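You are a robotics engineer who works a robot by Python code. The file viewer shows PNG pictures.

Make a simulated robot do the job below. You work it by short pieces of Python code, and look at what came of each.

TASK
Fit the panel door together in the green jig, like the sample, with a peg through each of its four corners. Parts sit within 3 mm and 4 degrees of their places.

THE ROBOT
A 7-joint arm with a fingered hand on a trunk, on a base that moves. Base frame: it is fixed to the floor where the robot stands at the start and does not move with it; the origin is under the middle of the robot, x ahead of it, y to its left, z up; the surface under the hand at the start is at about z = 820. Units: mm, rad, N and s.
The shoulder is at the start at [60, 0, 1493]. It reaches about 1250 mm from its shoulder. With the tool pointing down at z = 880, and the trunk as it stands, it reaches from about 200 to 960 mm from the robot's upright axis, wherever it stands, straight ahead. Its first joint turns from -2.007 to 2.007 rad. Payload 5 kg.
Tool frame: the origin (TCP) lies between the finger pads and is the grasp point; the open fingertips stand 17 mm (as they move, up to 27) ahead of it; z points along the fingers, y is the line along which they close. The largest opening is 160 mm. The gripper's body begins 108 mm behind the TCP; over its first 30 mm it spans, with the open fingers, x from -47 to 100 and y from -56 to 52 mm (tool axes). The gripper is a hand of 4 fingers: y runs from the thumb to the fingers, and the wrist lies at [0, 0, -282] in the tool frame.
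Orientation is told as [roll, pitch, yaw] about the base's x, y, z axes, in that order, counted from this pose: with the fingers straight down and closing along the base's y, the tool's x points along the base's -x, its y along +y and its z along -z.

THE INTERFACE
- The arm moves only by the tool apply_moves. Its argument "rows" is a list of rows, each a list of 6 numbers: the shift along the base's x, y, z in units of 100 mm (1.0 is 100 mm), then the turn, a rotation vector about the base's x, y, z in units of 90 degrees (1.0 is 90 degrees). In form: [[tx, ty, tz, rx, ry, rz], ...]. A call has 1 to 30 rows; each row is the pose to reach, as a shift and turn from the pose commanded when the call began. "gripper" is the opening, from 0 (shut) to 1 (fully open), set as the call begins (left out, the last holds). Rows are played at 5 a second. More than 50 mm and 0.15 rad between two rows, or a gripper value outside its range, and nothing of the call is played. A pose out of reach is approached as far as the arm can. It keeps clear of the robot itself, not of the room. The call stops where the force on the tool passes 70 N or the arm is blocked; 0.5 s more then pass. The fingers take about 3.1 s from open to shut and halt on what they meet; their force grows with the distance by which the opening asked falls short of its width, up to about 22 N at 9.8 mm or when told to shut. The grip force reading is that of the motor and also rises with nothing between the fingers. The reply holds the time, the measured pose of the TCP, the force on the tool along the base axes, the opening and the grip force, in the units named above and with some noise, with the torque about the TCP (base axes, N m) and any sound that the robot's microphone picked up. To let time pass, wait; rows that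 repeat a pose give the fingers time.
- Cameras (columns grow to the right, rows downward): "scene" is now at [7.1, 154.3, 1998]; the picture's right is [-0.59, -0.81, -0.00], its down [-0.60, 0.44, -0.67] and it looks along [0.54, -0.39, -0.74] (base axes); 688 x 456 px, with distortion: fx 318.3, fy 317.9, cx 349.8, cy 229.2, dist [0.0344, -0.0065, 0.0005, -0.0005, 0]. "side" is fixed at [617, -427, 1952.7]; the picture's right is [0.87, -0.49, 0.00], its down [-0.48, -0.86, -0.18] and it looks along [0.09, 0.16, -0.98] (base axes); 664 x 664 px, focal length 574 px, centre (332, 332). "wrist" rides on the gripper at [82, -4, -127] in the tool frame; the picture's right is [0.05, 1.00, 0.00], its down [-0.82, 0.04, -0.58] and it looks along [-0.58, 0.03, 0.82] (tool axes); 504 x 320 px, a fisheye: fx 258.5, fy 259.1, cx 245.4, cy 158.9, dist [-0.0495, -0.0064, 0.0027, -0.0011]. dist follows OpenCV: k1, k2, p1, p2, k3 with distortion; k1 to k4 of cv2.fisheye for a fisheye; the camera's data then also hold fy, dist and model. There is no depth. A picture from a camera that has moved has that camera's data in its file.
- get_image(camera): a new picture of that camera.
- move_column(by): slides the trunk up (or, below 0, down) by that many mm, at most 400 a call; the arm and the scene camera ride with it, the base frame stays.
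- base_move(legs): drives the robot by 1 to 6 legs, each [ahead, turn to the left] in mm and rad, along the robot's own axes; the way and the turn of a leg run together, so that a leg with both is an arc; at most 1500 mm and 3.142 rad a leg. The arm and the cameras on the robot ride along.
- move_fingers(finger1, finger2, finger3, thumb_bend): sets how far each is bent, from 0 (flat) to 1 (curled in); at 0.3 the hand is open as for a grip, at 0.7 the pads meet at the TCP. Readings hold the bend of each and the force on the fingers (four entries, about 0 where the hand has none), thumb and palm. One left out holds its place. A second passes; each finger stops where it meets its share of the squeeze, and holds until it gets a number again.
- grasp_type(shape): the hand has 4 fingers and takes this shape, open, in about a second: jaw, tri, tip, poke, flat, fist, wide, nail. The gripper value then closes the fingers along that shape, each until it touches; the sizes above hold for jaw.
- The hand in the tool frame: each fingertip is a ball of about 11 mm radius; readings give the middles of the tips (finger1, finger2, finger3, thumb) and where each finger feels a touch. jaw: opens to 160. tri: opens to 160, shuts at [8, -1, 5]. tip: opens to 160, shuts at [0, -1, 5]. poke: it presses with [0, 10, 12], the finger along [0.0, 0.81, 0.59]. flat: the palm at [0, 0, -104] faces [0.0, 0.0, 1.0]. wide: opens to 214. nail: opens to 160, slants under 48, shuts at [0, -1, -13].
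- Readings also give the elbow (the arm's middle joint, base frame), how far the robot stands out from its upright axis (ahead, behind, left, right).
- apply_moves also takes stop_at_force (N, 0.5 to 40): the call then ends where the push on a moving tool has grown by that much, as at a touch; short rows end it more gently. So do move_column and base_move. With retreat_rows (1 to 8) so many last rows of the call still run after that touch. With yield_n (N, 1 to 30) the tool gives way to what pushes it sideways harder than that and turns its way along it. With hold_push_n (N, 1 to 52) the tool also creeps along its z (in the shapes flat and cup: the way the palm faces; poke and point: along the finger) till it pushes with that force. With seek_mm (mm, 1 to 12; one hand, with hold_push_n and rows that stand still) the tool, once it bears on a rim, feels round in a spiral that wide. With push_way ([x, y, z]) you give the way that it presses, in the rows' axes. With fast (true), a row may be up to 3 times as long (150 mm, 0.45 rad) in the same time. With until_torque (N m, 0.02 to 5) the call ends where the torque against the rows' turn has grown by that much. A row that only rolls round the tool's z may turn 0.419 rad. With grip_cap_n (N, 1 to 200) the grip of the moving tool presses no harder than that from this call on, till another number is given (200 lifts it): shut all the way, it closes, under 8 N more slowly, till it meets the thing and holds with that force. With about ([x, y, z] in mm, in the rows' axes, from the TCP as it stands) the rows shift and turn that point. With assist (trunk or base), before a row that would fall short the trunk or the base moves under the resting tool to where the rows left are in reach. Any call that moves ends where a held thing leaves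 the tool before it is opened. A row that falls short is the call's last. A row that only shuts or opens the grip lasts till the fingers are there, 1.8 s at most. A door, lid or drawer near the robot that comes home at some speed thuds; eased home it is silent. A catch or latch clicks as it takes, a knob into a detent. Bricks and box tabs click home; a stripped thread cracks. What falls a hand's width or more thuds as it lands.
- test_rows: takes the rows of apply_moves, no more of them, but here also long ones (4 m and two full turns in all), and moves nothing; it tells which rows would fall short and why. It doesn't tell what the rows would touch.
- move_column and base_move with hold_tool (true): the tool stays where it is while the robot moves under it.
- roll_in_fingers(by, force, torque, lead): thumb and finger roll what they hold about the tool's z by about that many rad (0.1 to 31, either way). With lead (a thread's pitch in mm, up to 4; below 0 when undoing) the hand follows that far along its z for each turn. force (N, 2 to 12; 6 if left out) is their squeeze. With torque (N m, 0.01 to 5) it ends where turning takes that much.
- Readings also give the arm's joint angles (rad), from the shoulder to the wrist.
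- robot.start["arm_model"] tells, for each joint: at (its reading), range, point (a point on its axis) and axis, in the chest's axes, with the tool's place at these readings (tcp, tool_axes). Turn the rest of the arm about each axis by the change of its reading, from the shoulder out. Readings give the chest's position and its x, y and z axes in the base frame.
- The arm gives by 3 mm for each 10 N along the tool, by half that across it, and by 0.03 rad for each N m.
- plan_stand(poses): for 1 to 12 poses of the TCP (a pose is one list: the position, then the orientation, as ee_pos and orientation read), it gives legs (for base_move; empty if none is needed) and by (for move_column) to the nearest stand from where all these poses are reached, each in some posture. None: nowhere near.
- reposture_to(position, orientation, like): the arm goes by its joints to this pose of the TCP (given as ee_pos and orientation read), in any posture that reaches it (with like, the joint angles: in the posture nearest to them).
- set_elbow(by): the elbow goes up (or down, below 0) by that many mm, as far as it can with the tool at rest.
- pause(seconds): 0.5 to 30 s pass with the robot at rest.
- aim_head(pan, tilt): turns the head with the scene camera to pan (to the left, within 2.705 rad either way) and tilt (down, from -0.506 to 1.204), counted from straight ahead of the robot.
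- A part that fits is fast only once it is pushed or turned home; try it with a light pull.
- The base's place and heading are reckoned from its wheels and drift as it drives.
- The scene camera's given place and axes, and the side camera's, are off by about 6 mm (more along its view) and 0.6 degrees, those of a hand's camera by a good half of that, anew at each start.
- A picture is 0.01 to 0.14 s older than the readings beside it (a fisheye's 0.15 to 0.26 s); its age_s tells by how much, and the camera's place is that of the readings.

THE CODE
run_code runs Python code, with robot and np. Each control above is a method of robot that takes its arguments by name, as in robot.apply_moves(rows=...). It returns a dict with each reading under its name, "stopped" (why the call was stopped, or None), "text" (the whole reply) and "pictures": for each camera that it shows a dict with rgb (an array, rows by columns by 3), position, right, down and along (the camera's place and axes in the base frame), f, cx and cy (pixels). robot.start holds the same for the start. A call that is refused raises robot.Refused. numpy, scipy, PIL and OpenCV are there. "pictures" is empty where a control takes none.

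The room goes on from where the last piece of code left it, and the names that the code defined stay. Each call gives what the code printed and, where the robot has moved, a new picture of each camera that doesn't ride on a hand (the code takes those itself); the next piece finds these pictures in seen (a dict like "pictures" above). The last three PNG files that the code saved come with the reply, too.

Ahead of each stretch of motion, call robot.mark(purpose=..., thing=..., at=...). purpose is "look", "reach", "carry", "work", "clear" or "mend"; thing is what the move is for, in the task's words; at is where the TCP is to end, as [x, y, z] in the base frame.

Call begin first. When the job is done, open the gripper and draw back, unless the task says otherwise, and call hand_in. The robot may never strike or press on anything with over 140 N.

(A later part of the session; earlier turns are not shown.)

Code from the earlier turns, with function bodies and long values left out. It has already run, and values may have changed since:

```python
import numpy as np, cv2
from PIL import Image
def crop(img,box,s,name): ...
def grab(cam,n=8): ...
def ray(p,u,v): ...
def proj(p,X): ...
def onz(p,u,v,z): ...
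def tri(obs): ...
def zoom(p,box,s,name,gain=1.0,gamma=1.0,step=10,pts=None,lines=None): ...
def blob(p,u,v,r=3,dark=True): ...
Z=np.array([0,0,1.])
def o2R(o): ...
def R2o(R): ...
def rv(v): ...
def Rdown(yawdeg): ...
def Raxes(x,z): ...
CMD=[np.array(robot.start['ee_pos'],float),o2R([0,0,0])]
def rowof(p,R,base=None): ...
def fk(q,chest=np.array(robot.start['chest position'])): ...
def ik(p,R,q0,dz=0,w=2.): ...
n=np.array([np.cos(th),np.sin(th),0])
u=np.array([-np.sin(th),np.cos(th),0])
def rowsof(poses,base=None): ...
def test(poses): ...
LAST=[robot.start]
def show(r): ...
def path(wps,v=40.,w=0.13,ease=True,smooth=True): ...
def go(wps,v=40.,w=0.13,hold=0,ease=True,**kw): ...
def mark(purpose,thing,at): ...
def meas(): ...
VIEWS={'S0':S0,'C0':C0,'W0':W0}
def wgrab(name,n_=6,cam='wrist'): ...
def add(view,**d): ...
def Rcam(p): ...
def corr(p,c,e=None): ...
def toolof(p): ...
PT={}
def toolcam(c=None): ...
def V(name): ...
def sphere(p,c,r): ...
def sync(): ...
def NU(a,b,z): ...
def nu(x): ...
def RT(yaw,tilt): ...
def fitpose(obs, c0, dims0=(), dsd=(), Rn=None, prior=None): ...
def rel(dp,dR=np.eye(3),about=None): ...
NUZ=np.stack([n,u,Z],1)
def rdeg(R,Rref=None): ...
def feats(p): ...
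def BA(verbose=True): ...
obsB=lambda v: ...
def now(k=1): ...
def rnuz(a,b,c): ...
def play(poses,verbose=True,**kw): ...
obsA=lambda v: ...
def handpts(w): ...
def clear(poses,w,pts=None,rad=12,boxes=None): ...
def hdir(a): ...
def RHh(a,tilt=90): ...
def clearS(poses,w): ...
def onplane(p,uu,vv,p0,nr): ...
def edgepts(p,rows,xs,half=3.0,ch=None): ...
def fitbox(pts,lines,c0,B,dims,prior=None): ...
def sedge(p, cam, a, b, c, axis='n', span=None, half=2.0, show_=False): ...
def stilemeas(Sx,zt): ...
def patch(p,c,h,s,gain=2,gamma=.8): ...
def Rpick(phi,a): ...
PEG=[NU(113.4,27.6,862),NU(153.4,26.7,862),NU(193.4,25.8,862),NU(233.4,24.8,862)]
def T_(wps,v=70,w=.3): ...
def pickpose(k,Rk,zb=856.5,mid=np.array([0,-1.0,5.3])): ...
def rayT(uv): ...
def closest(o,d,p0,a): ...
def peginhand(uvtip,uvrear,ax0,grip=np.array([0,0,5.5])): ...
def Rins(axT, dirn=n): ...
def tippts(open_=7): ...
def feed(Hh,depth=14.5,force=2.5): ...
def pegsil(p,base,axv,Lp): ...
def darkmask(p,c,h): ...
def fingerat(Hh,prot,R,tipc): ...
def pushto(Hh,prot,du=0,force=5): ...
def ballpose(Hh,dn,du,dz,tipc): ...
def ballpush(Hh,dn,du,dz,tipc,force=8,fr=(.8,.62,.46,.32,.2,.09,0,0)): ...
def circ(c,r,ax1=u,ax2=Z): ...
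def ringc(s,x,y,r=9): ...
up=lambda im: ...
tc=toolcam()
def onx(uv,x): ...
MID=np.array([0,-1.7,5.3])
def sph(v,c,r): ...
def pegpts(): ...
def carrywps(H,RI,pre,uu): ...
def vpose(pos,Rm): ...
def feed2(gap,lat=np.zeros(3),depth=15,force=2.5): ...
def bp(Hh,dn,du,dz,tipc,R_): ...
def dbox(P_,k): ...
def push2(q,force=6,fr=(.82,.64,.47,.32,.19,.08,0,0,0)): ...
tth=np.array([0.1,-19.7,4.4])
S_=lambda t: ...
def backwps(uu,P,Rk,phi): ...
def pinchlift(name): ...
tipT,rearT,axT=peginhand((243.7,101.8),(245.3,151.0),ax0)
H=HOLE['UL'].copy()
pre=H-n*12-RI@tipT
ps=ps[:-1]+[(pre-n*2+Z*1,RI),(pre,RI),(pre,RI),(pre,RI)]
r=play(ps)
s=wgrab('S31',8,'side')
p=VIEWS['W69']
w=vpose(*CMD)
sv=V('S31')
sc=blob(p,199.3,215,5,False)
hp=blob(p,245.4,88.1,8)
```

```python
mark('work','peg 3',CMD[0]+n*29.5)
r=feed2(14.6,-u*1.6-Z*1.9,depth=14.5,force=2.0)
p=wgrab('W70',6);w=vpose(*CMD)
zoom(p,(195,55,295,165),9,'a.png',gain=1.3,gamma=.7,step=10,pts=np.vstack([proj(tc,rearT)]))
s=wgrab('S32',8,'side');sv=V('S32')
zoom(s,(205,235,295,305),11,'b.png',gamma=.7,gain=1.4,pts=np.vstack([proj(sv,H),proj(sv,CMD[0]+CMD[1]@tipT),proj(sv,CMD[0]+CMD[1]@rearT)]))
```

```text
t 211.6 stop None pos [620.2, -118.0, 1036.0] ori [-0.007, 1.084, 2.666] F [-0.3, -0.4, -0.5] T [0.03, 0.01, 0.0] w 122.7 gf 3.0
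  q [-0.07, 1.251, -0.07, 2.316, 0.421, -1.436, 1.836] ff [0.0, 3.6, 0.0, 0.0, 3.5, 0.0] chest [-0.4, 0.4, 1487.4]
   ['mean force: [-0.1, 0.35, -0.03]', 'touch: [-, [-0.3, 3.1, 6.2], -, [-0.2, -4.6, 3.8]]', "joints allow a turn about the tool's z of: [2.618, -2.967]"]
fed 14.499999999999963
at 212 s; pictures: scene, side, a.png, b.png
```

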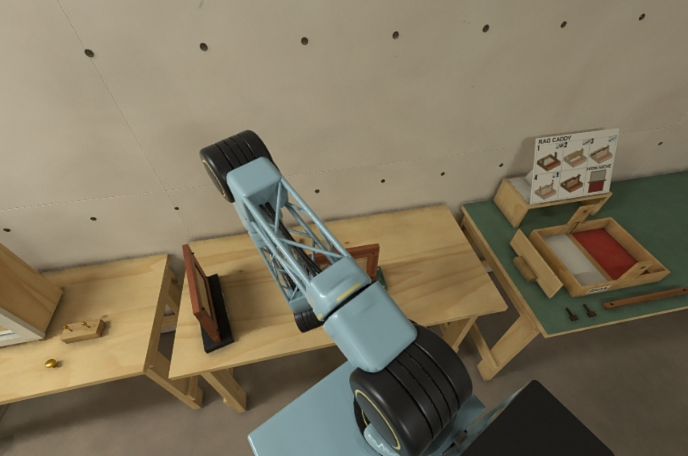

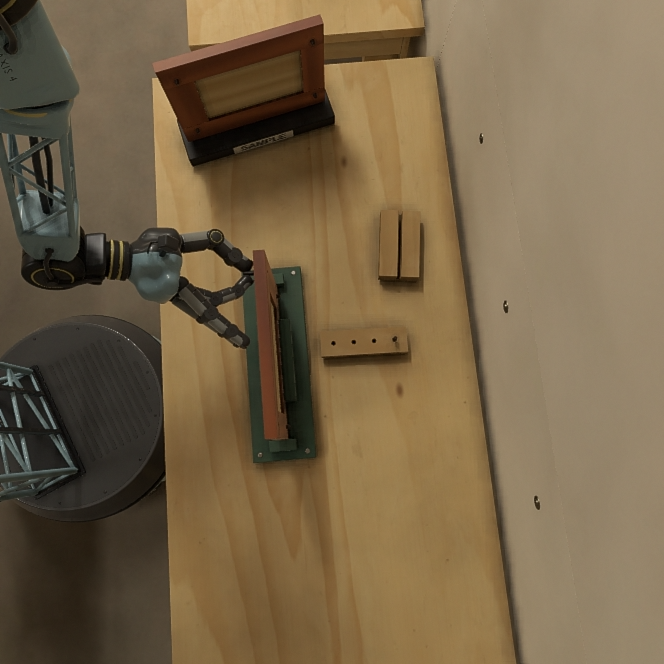

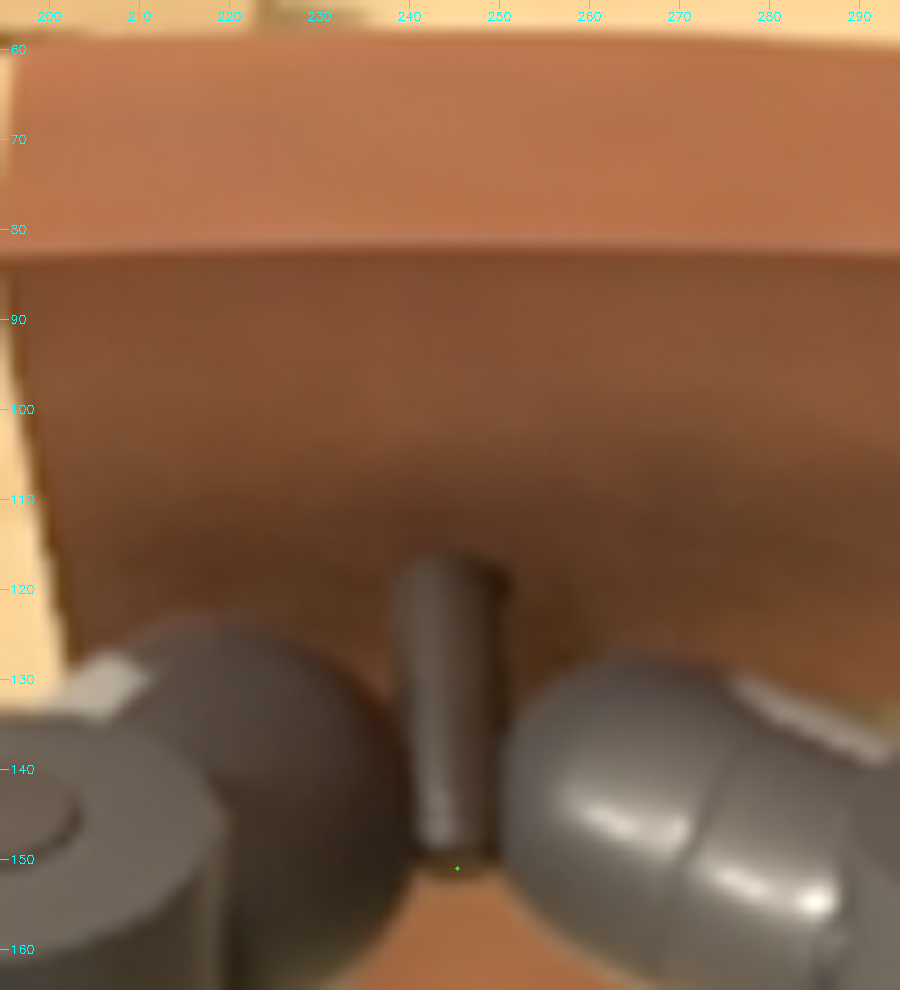

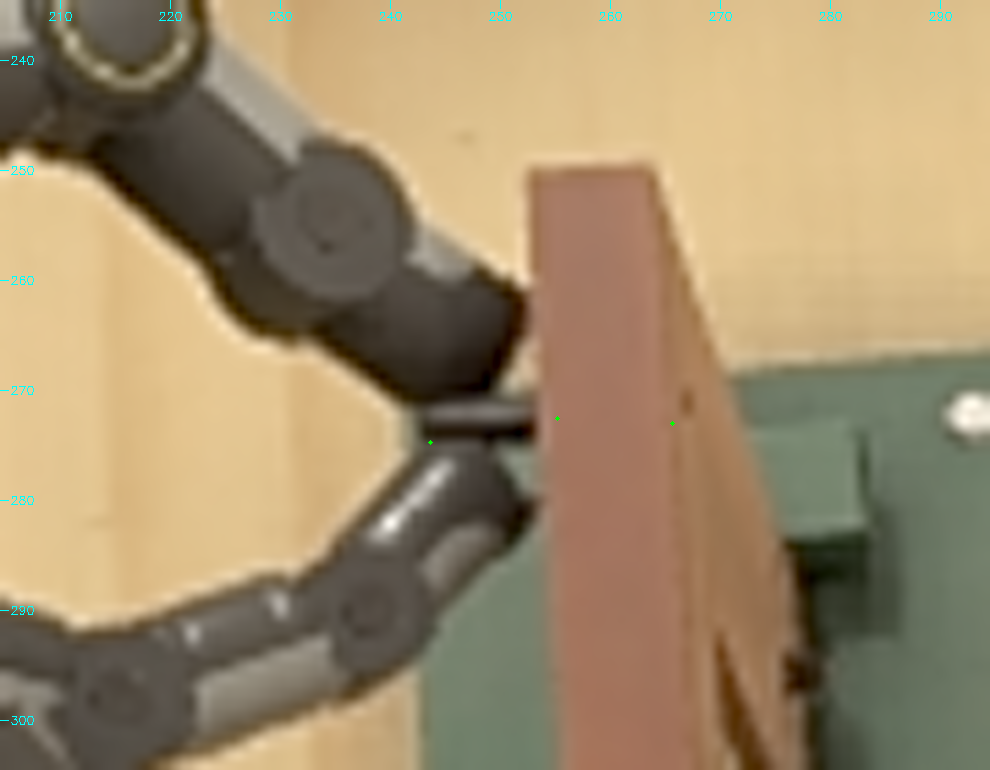

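```python
p0=CMD[0].copy();R_=CMD[1].copy()
r=play([(p0+n*1.5,R_),(p0+n*2.5,R_),(p0+n*2.5,R_)],stop_at_force=2.5)
assert not r['stopped']
p0=CMD[0].copy()
Hh=p0+R_@rearT+n*20.2   # hole, in the commanded frame
q0=bp(Hh,-39.5,0.3,-.4,tth,R_);d_=q0-p0;dl=d_-n*(d_@n);print(nu(Hh),d_@NUZ)
ps=[(p0,R_),(p0,R_),(p0,R_),(p0-n*5,R_),(p0-n*14+dl*.05,R_),(p0-n*22+dl*.4,R_),(q0-n*1-dl*.12,R_),(q0,R_),(q0,R_)]
mark('work','peg 3',q0)
r=play(ps,gripper=.09)
p=wgrab('W71',6);w=vpose(*CMD);print('cmd-ee',(CMD[0]-np.array(r['ee_pos']))@NUZ,'cmd-now',(CMD[0]-now()[0])@NUZ)
zoom(p,(170,70,270,170),9,'a.png',gain=1.5,gamma=.7,step=5,pts=np.vstack([proj(w,Hh),proj(w,Hh-n*20),proj(tc,tth)]))
s=wgrab('S33',8,'side');sv=V('S33')
zoom(s,(205,240,295,310),11,'b.png',gamma=.7,gain=1.4,pts=np.vstack([proj(sv,Hh),proj(sv,CMD[0]+CMD[1]@tth)]))
```

```text
t 212.4 stop None pos [622.7, -119.6, 1034.6] ori [-0.005, 1.086, 2.664] F [0.2, 1.0, 0.2] T [-0.01, 0.03, 0.0] w 122.7 gf 3.9
  q [-0.066, 1.251, -0.073, 2.311, 0.415, -1.431, 1.834] ff [0.1, 3.6, 0.1, 0.0, 3.8, 0.0] chest [-0.3, 0.4, 1487.4]
   ['touch: [-, [0.1, 3.9, 7.1], -, [-0.5, -5.1, 5.2]]', "joints allow a turn about the tool's z of: [2.618, -2.967]"]
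[  -5.55  121.7  1031.9 ] [-23.   -19.14  -1.01]
t 215.4 stop None pos [593.9, -127.6, 1033.6] ori [-0.007, 1.083, 2.665] F [-0.5, 0.3, -0.5] T [-0.01, -0.02, -0.01] w 13.3 gf 0.0
  q [-0.052, 1.278, -0.08, 2.356, 0.396, -1.499, 1.864] ff [0.0, 0.0, 0.1, 0.0, 0.0, 0.1] chest [-0.4, 0.2, 1487.4]
   ["joints allow a turn about the tool's z of: [2.618, -2.793]"]
cmd-ee [-0.94  0.17 -0.13] cmd-now [-1.15 -1.08  0.59]
at 215 s; pictures: scene, side, a.png, b.png
```

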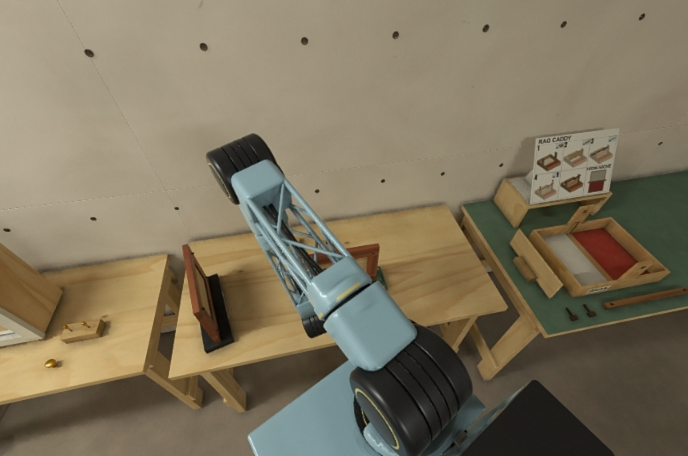

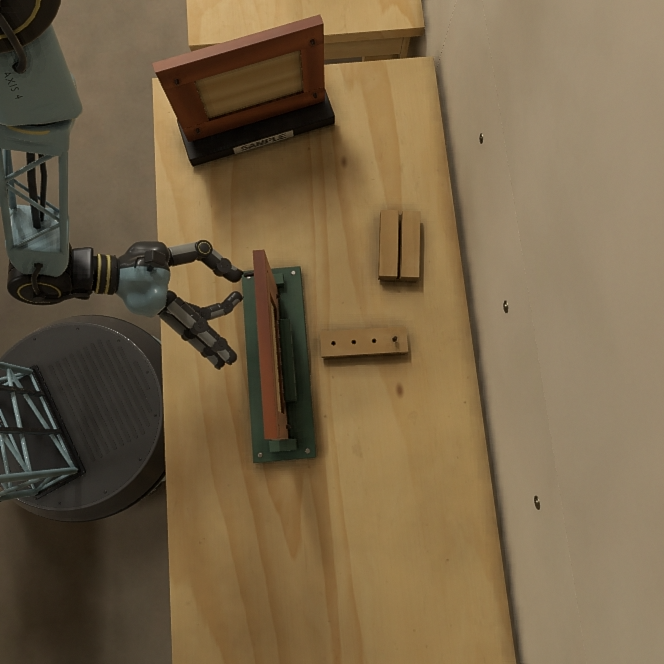

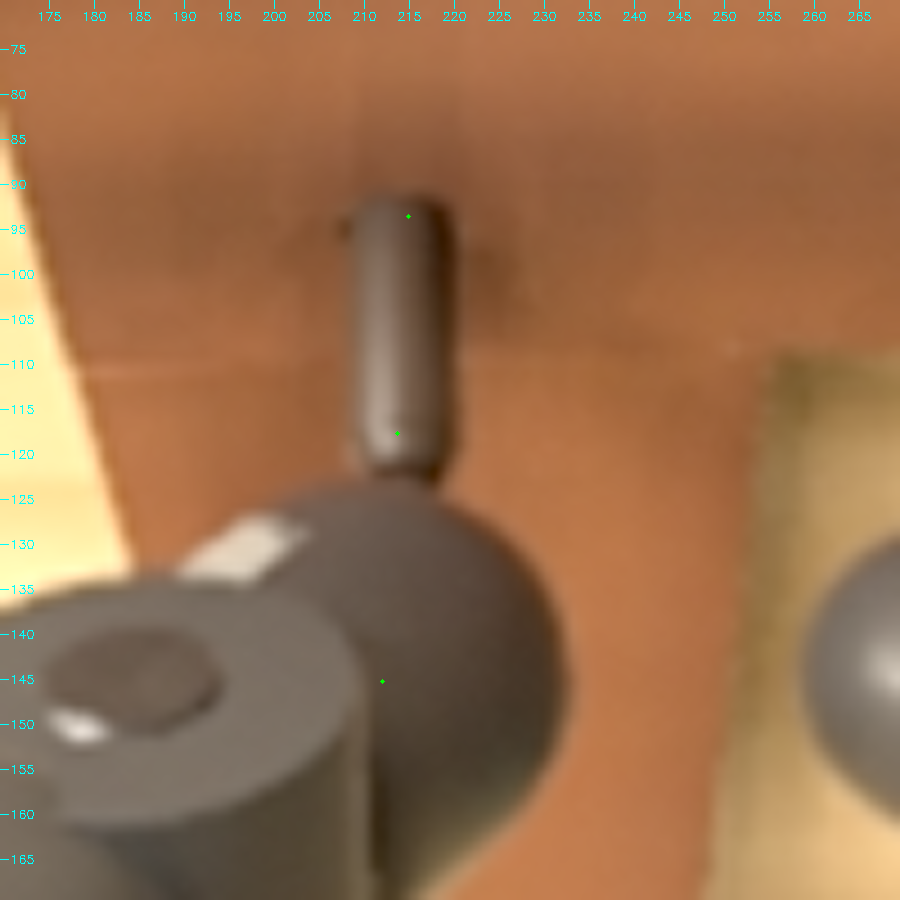

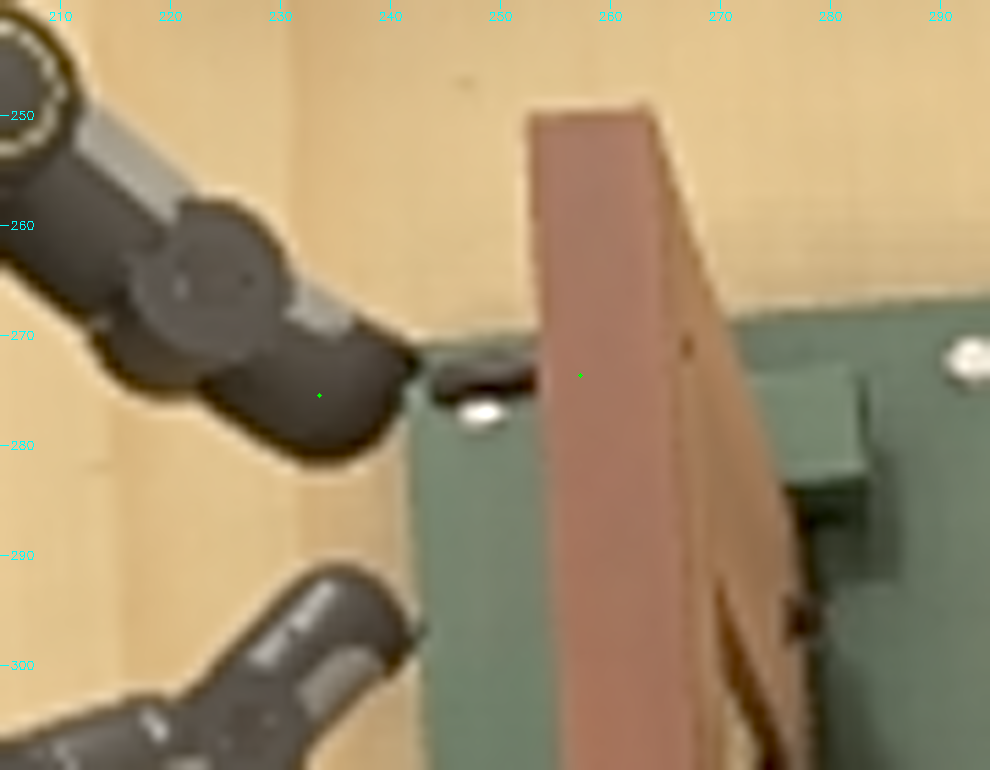

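```python
s=VIEWS['S33'];sv=V('S33')
zoom(s,(230,260,275,290),22,'b.png',gamma=.7,gain=1.5,step=5)
print('nail',nu(onz(sv,242.9,272.5,1033.8)),'end',nu(onz(sv,243.6,274.2,1033)),'top front',nu(onz(sv,253.8,272,1069)),'top back',nu(onz(sv,265.3,272,1069)))
print('model nail',nu(CMD[0]+CMD[1]@(tth+[7.5,-3,14.3])),nu(Hh))
```

```text
nail [ -29.01  125.11 1033.8 ] end [ -28.11  122.33 1033.  ] top front [  -6.88  113.6  1069.  ] top back [  11.46  112.07 1069.  ]
model nail [ -28.78  124.25 1031.42] [  -5.55  121.7  1031.9 ]
at 215 s; pictures: b.png
```

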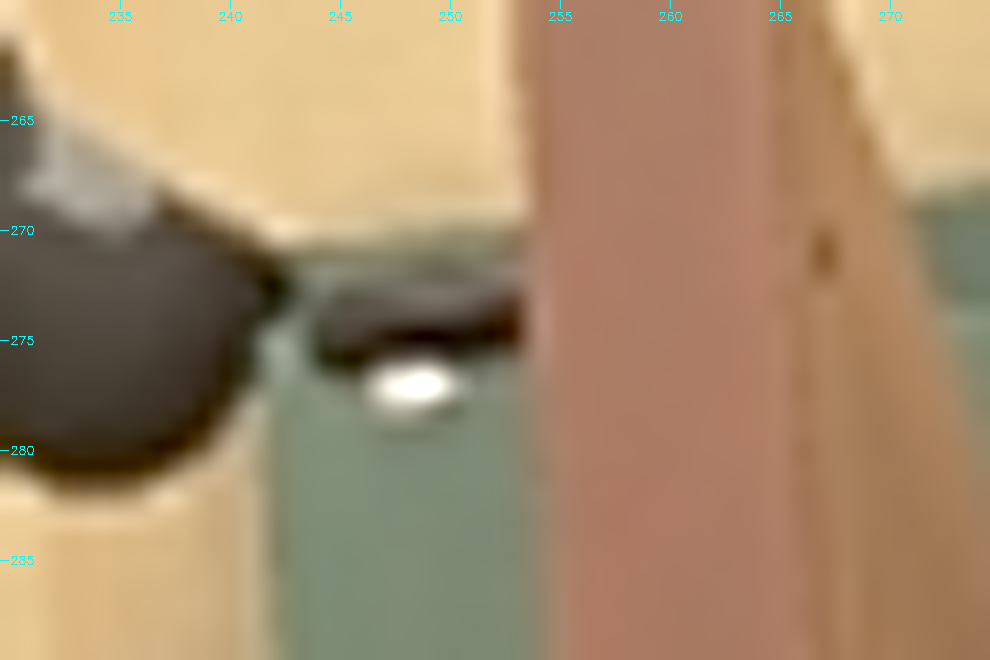

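```python
p0=CMD[0].copy();R_=CMD[1].copy();lat=-u*2.4+Z*.3
ps=[(p0+lat*.7-n*.3,R_)]+[(p0+lat+n*d,R_) for d in (0.3,2.2,4.5,7,9.5,11.5,12.8,13.2,13.2,13.2)]
mark('work','peg 3',ps[-1][0])
r=play(ps,stop_at_force=3)
p=wgrab('W72',6);w=vpose(*CMD);print('cmd-ee',(CMD[0]-np.array(r['ee_pos']))@NUZ,'cmd-now',(CMD[0]-now()[0])@NUZ)
zoom(p,(185,90,245,150),16,'a.png',gain=1.5,gamma=.7,step=5,pts=np.vstack([proj(tc,tth)]))
s=wgrab('S34',8,'side');sv=V('S34')
zoom(s,(235,255,285,305),20,'b.png',gamma=.7,gain=1.5,step=5)
```

```text
t 218.0 stop None pos [605.5, -135.2, 1034.3] ori [-0.007, 1.083, 2.665] F [0.6, 0.3, -0.5] T [0.0, 0.01, -0.01] w 12.9 gf 0.1
  q [-0.051, 1.271, -0.098, 2.335, 0.382, -1.47, 1.864] ff [0.1, 0.1, 0.0, 0.0, 0.1, 0.0] chest [-0.0, 0.0, 1488.4]
   ['mean force: [-0.1, 0.24, 0.11]', "joints allow a turn about the tool's z of: [2.618, -2.793]"]
cmd-ee [-1.42 -0.01 -0.53] cmd-now [ 0.19 -1.21 -0.26]
at 218 s; pictures: scene, side, a.png, b.png
```

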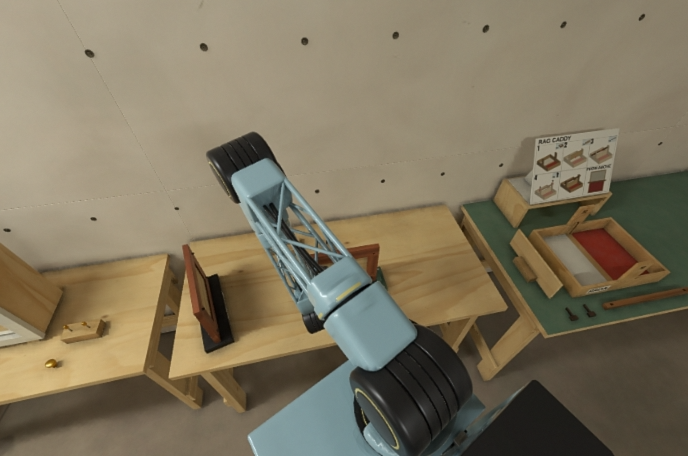

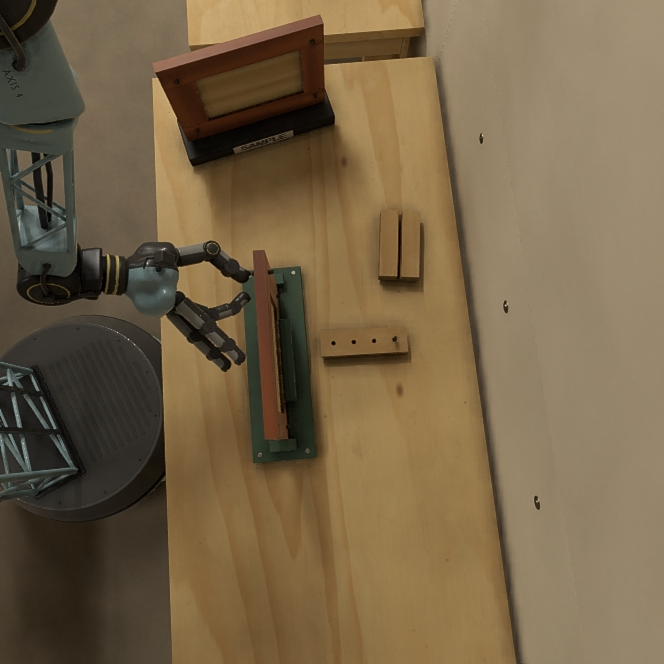

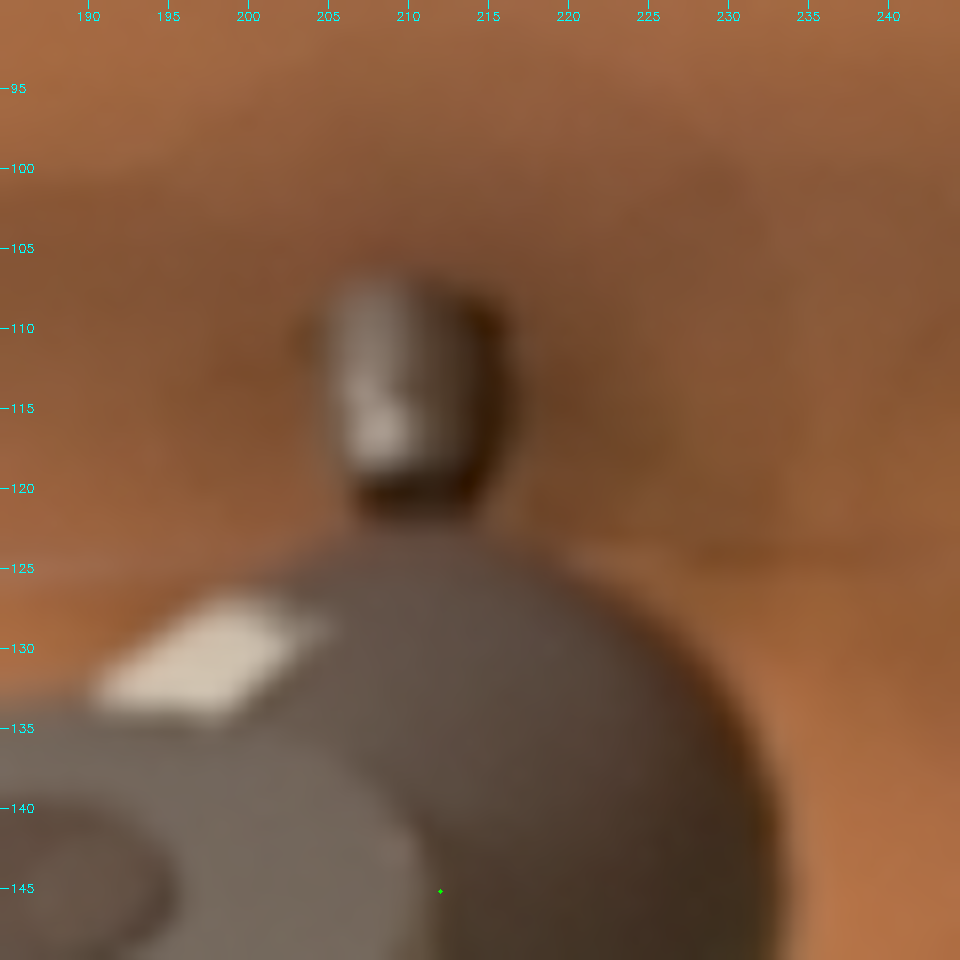

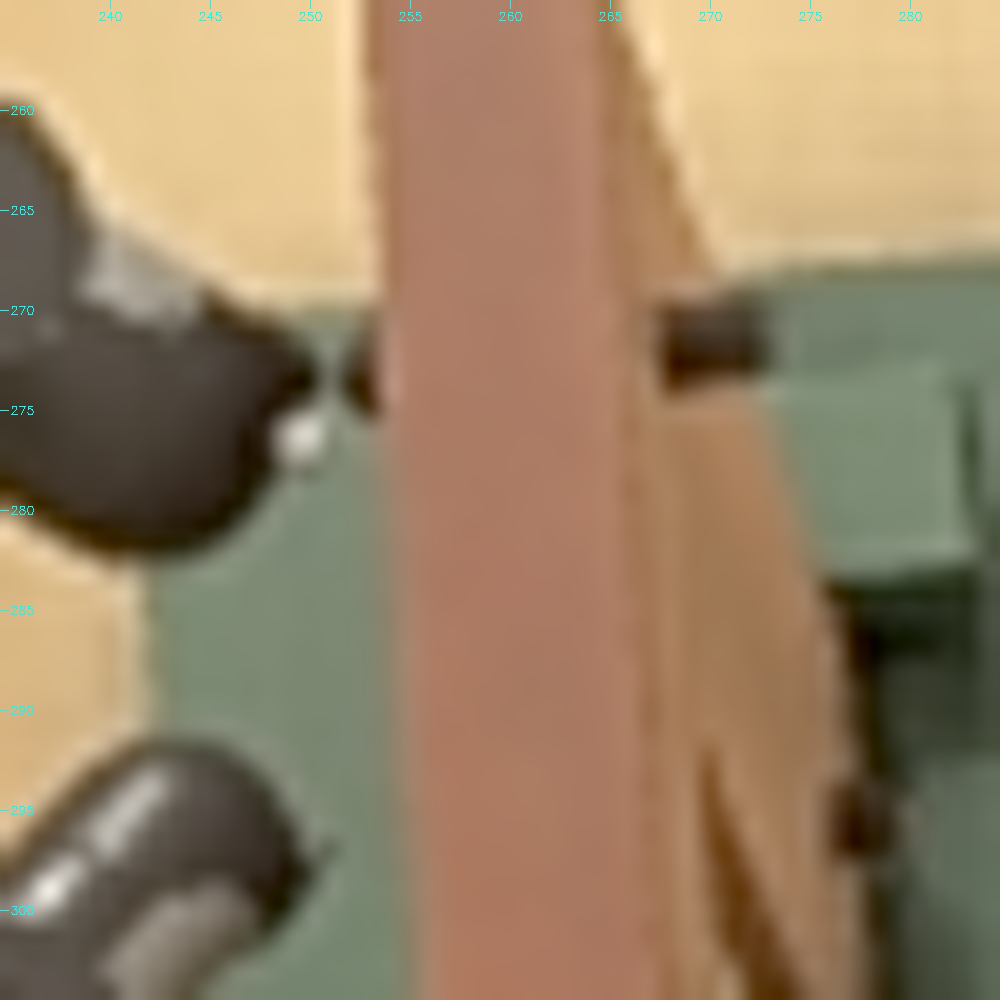

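```python
sv=V('S34')
zoom(VIEWS['S34'],(370,190,510,400),4,'b.png',gamma=.8,gain=1.3,step=20,lines=[proj(sv,np.array([NU(392,uu,820) for uu in (-100,300)]))])
Rk=Rpick(72,28);P=pickpose(3,Rk,857.3,MID)
for t in ([30,125,-15],[-30,125,-15],[82,-4,-127],[100,0,-108],[0,0,-282]): print(nu(P+Rk@t))
p0=CMD[0].copy()
wps=[(p0-n*24+Z*10,CMD[1]),(NU(-78,100,1092),RT(-204,45)),(NU(-45,88,1130),RT(-204,22)),(NU(85,58,1122),Rpick(25,5)),(NU(192,34,1015),Rpick(58,22)),(P+Z*55,Rk),(P+Z*25,Rk)]
ps=path(wps,v=38,w=.13);print(len(ps))
clear(ps[1:],21,tippts(21),13);test(ps+[(P,Rk)])
print(max(nu(q+R_@[30,125,-15])[0] for q,R_ in ps))
```

```text
[364.91  19.45 861.14]
[348.54 -30.93 889.31]
[272.66 152.99 935.62]
[278.62 158.38 910.39]
[ 276.58  152.1  1110.97]
21
{'door': (38.9, 0), 'plate': (143.5, 19), 'table': (47.0, 19), 'sideblk': (152.1, 19), 'endL': (178.4, 19), 'endR': (223.3, 0), 'pegblk': (26.7, 19)}
every row is in reach
364.9106961925042
at 218 s; pictures: scene, side, b.png
```

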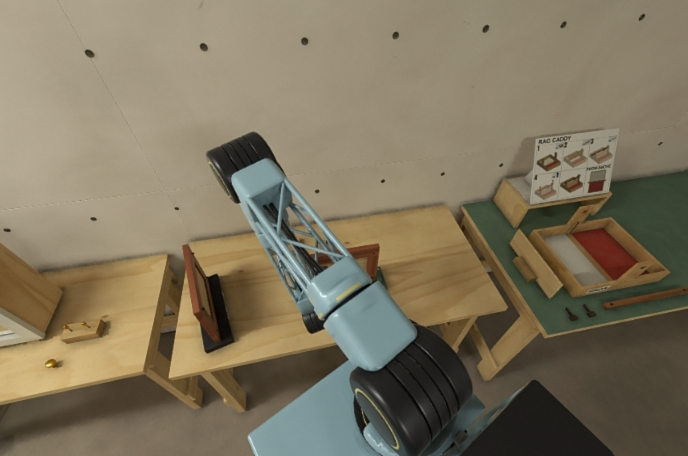

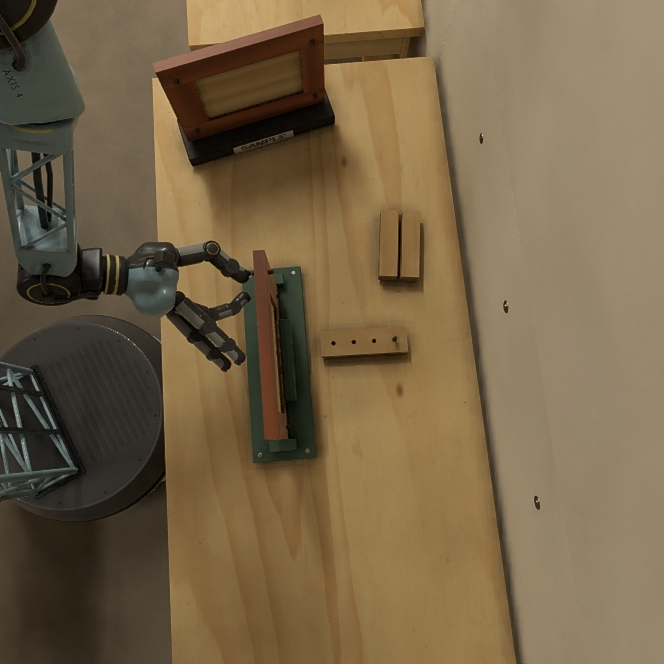

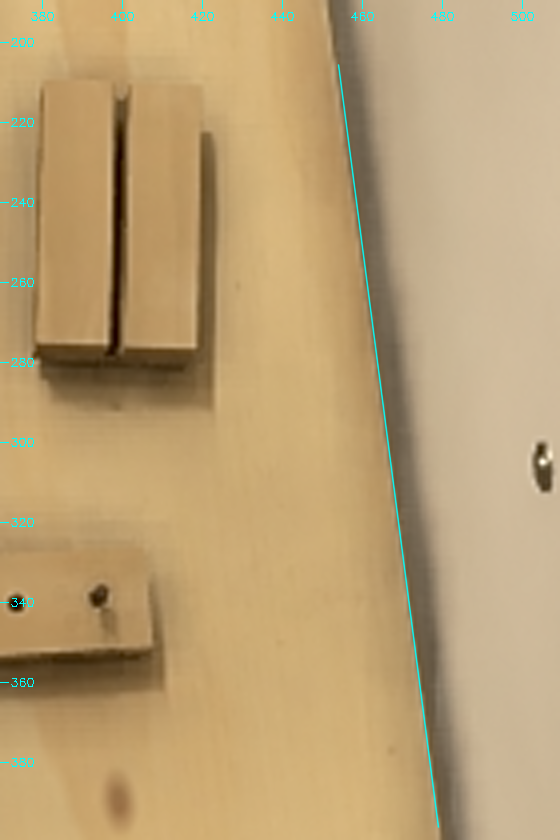

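```python
mark('reach','peg 4',P+Z*25)
ps=[(p0-n*5+Z*.5,CMD[1])]+ps[:-1]+[(P+Z*29,Rk),(P+Z*25,Rk),(P+Z*25,Rk),(P+Z*25,Rk)]
r=play(ps,gripper=.13)
p=wgrab('W73',6);w=vpose(*CMD);print('cmd-ee',(CMD[0]-np.array(r['ee_pos']))@NUZ,'cmd-now',(CMD[0]-now()[0])@NUZ)
zoom(p,(180,70,320,170),7,'a.png',gain=1.3,gamma=.7,pts=np.vstack([proj(w,PEG[3]),proj(w,PEG[3]-Z*20.5),proj(w,PEG[2]-Z*20.5)]))
s=wgrab('S35',8,'side');sv=V('S35');tips=np.array(LAST[0]['fingertips']);Wt=CMD[0]+tips@CMD[1].T
zoom(s,(365,305,445,375),12,'b.png',gamma=.7,gain=1.4,lines=[sph(sv,Wt[i],(10,10,10,12.5)[i]) for i in range(4)],pts=proj(sv,PEG[3]))
```

```text
t 223.1 stop None pos [823.8, -313.7, 888.8] ori [0.002, -0.484, -2.309] F [-0.2, -0.1, 0.5] T [0.0, -0.01, 0.0] w 19.8 gf 0.1
  q [0.286, 1.682, 0.129, 0.564, -0.607, 1.201, 0.766] ff [0.0, 0.0, 0.0, 0.1, 0.1, 0.0] chest [-0.1, -1.1, 1488.2]
   ['mean force: [0.11, -0.01, -0.14]', "joints allow a turn about the tool's z of: [2.443, -3.84]"]
cmd-ee [-1.09  0.36 -1.82] cmd-now [-0.95 -1.22 -0.97]
at 223 s; pictures: scene, side, a.png, b.png
```

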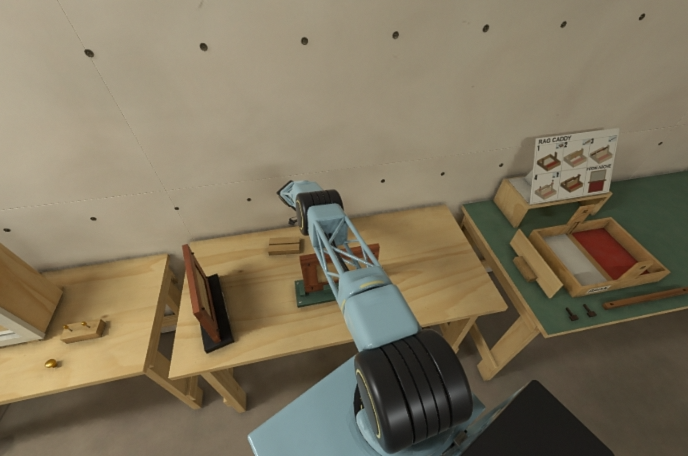

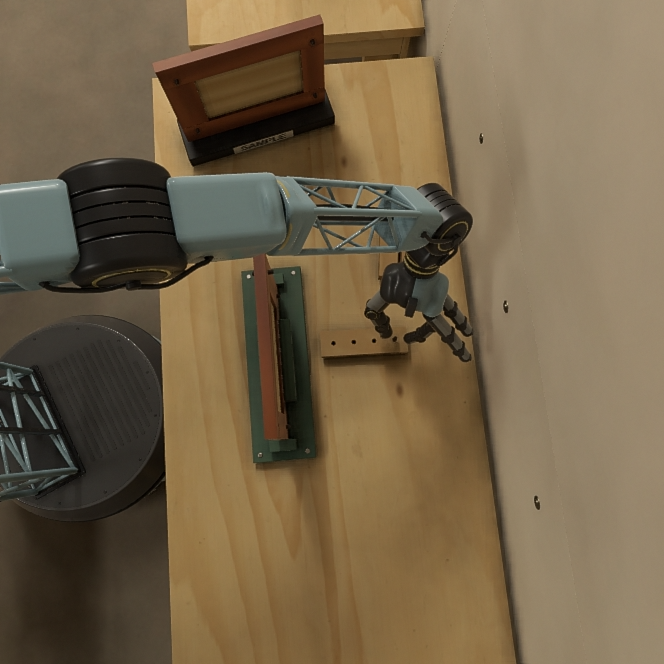

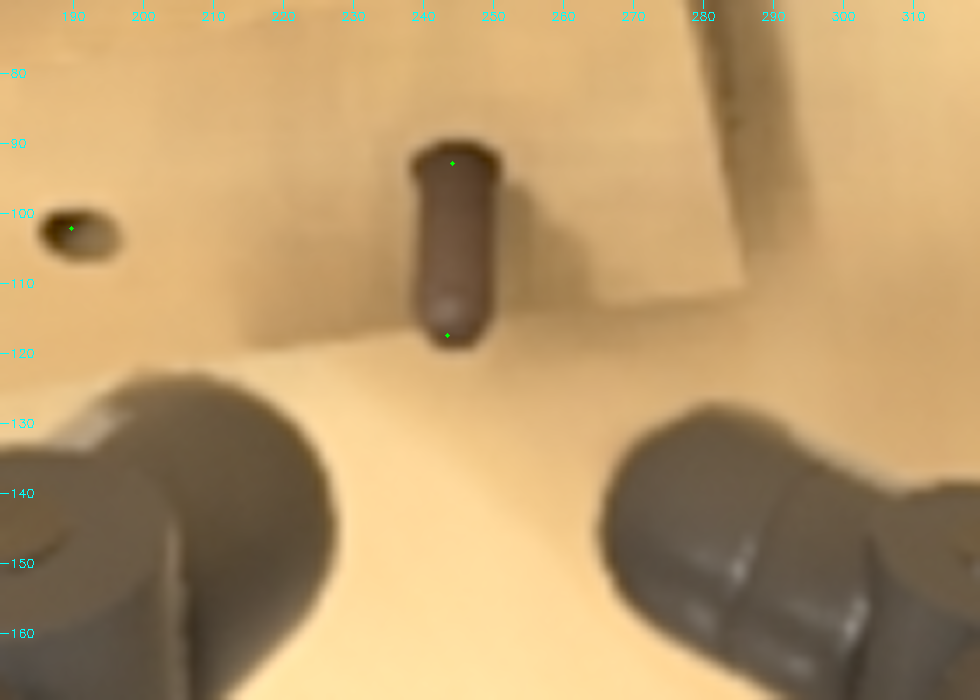

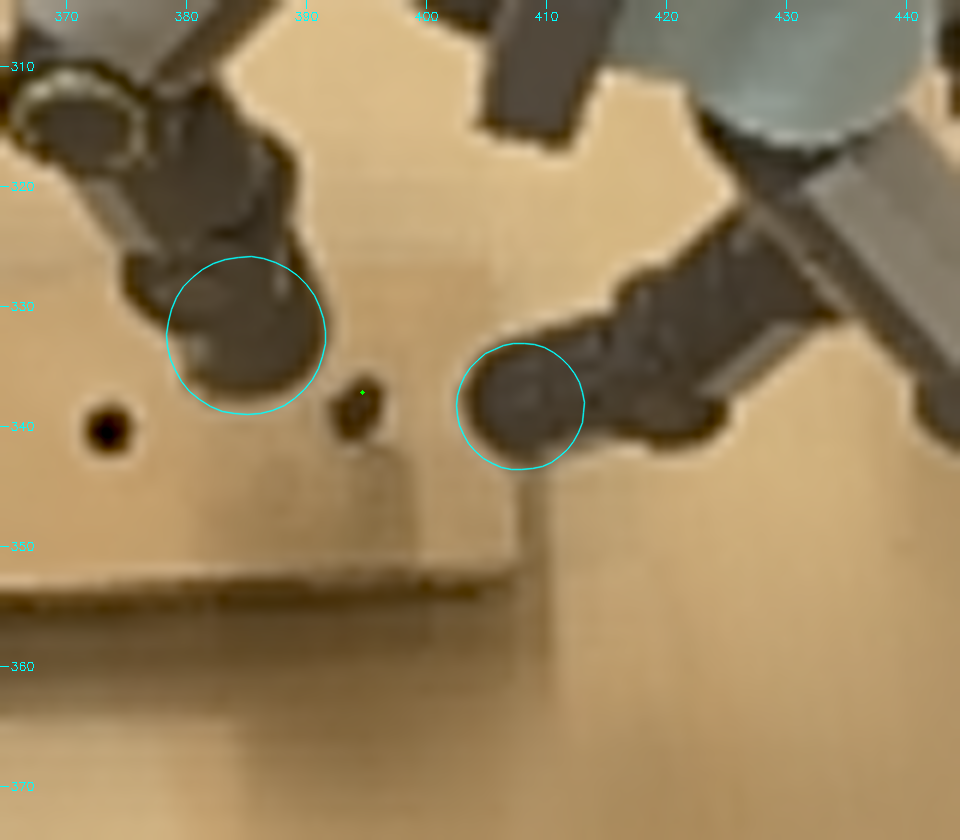

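```python
q=P-n*.9-u*1.3-Z*.2
mark('reach','peg 4',q)
r=play([(q+Z*d,Rk) for d in (21,14,8,4,1.5,0,0,0)],stop_at_force=2.5)
p=wgrab('W74',6);print('cmd-ee',(CMD[0]-np.array(r['ee_pos']))@NUZ,'cmd-now',(CMD[0]-now()[0])@NUZ)
zoom(p,(200,100,290,180),11,'a.png',gain=1.3,gamma=.7,pts=np.vstack([proj(tc,MID)]))
```

```text
t 225.2 stop stopped in row 7: the force on the tool changed by as much as was asked; the commanded pose now lies on the row's line, as far along as the tool got pos [820.8, -314.6, 862.8] ori [0.002, -0.484, -2.309] F [-0.3, 0.3, 0.0] T [0.04, 0.02, -0.01] w 20.4 gf 0.0
  q [0.281, 1.756, 0.127, 0.464, -0.6, 1.218, 0.745] ff [0.0, 0.0, 0.0, 0.1, 0.7, 0.0] chest [0.1, -1.0, 1488.2]
   ['touch: [-, -, -, [8.1, -25.8, 19.3]]', "joints allow a turn about the tool's z of: [2.269, -3.84]", "stopped in row 7: the force on the tool changed by as much as was asked; the commanded pose now lies on the row's line, as far along as the tool got"]
cmd-ee [ 1.02  2.18 -0.66] cmd-now [0. 0. 0.]
at 225 s; pictures: scene, side, a.png
```

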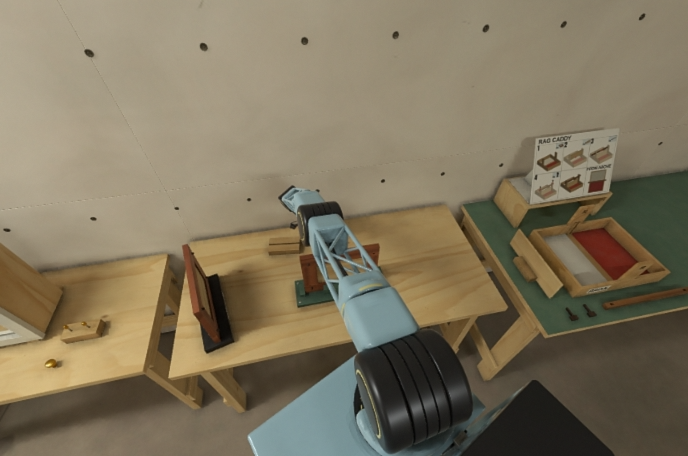

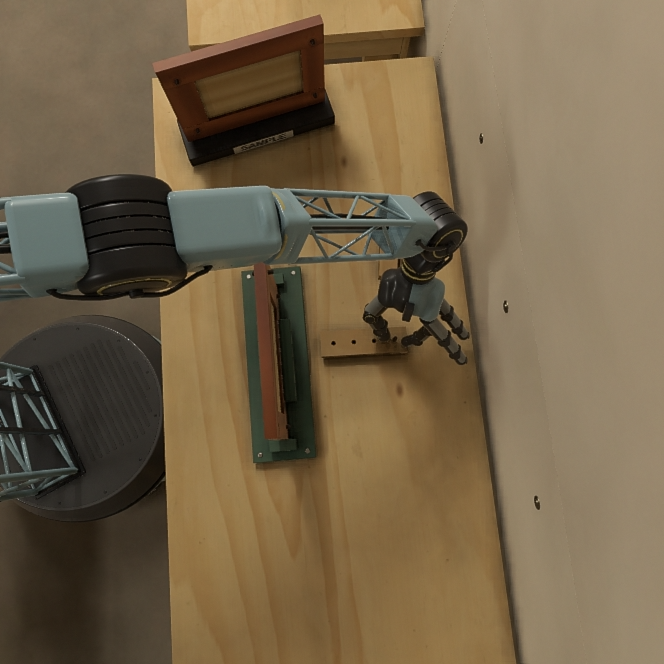

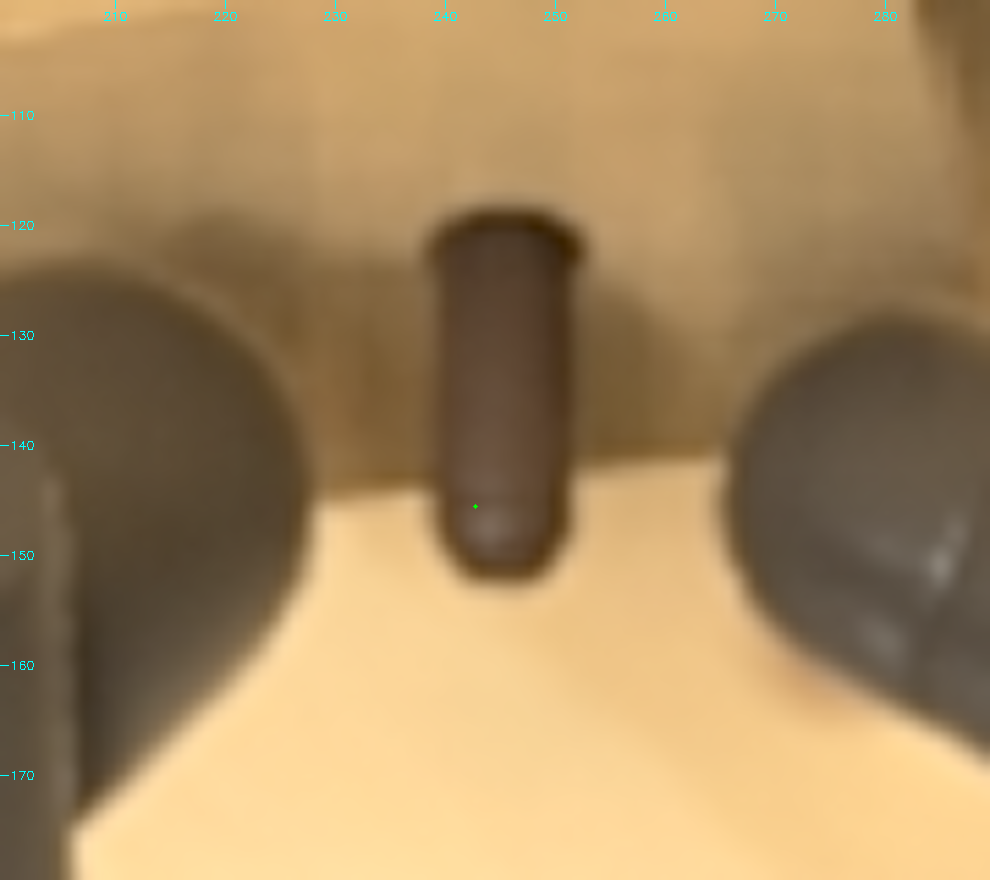

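```python
print((CMD[0]-q)@NUZ)
CMD[0],CMD[1]=q+Z*.6,Rk
ax0=pinchlift('peg 4')
p=wgrab('W75',6)
zoom(p,(200,85,290,175),11,'a.png',gain=1.3,gamma=.7,step=5)
```

```text
[0.64 1.08 0.36]
t 227.2 stop None pos [820.9, -314.8, 862.7] ori [0.002, -0.484, -2.309] F [-0.2, -0.7, -0.2] T [-0.03, 0.01, 0.01] w 5.1 gf 4.9
  q [0.281, 1.756, 0.127, 0.464, -0.6, 1.218, 0.745] ff [0.1, 4.0, 0.1, 0.0, 3.7, 0.1] chest [0.1, -1.0, 1488.2]
   ['mean force: [0.41, -0.45, 0.01]', 'touch: [-, [1.5, 2.8, 5.4], -, [1.0, -5.3, 2.7]]', "joints allow a turn about the tool's z of: [2.269, -3.84]"]
t 229.6 stop None pos [822.2, -314.0, 895.7] ori [0.003, -0.484, -2.309] F [-0.2, -0.3, 0.3] T [-0.02, -0.02, 0.05] w 123.1 gf 3.8
  q [0.288, 1.649, 0.117, 0.616, -0.6, 1.178, 0.775] ff [0.0, 3.7, 0.0, 0.0, 3.6, 0.0] chest [0.1, -1.0, 1488.2]
   ['touch: [-, [1.1, 3.0, 5.9], -, [1.1, -5.1, 3.9]]', "joints allow a turn about the tool's z of: [2.443, -3.84]"]
at 230 s; pictures: scene, side, a.png
```

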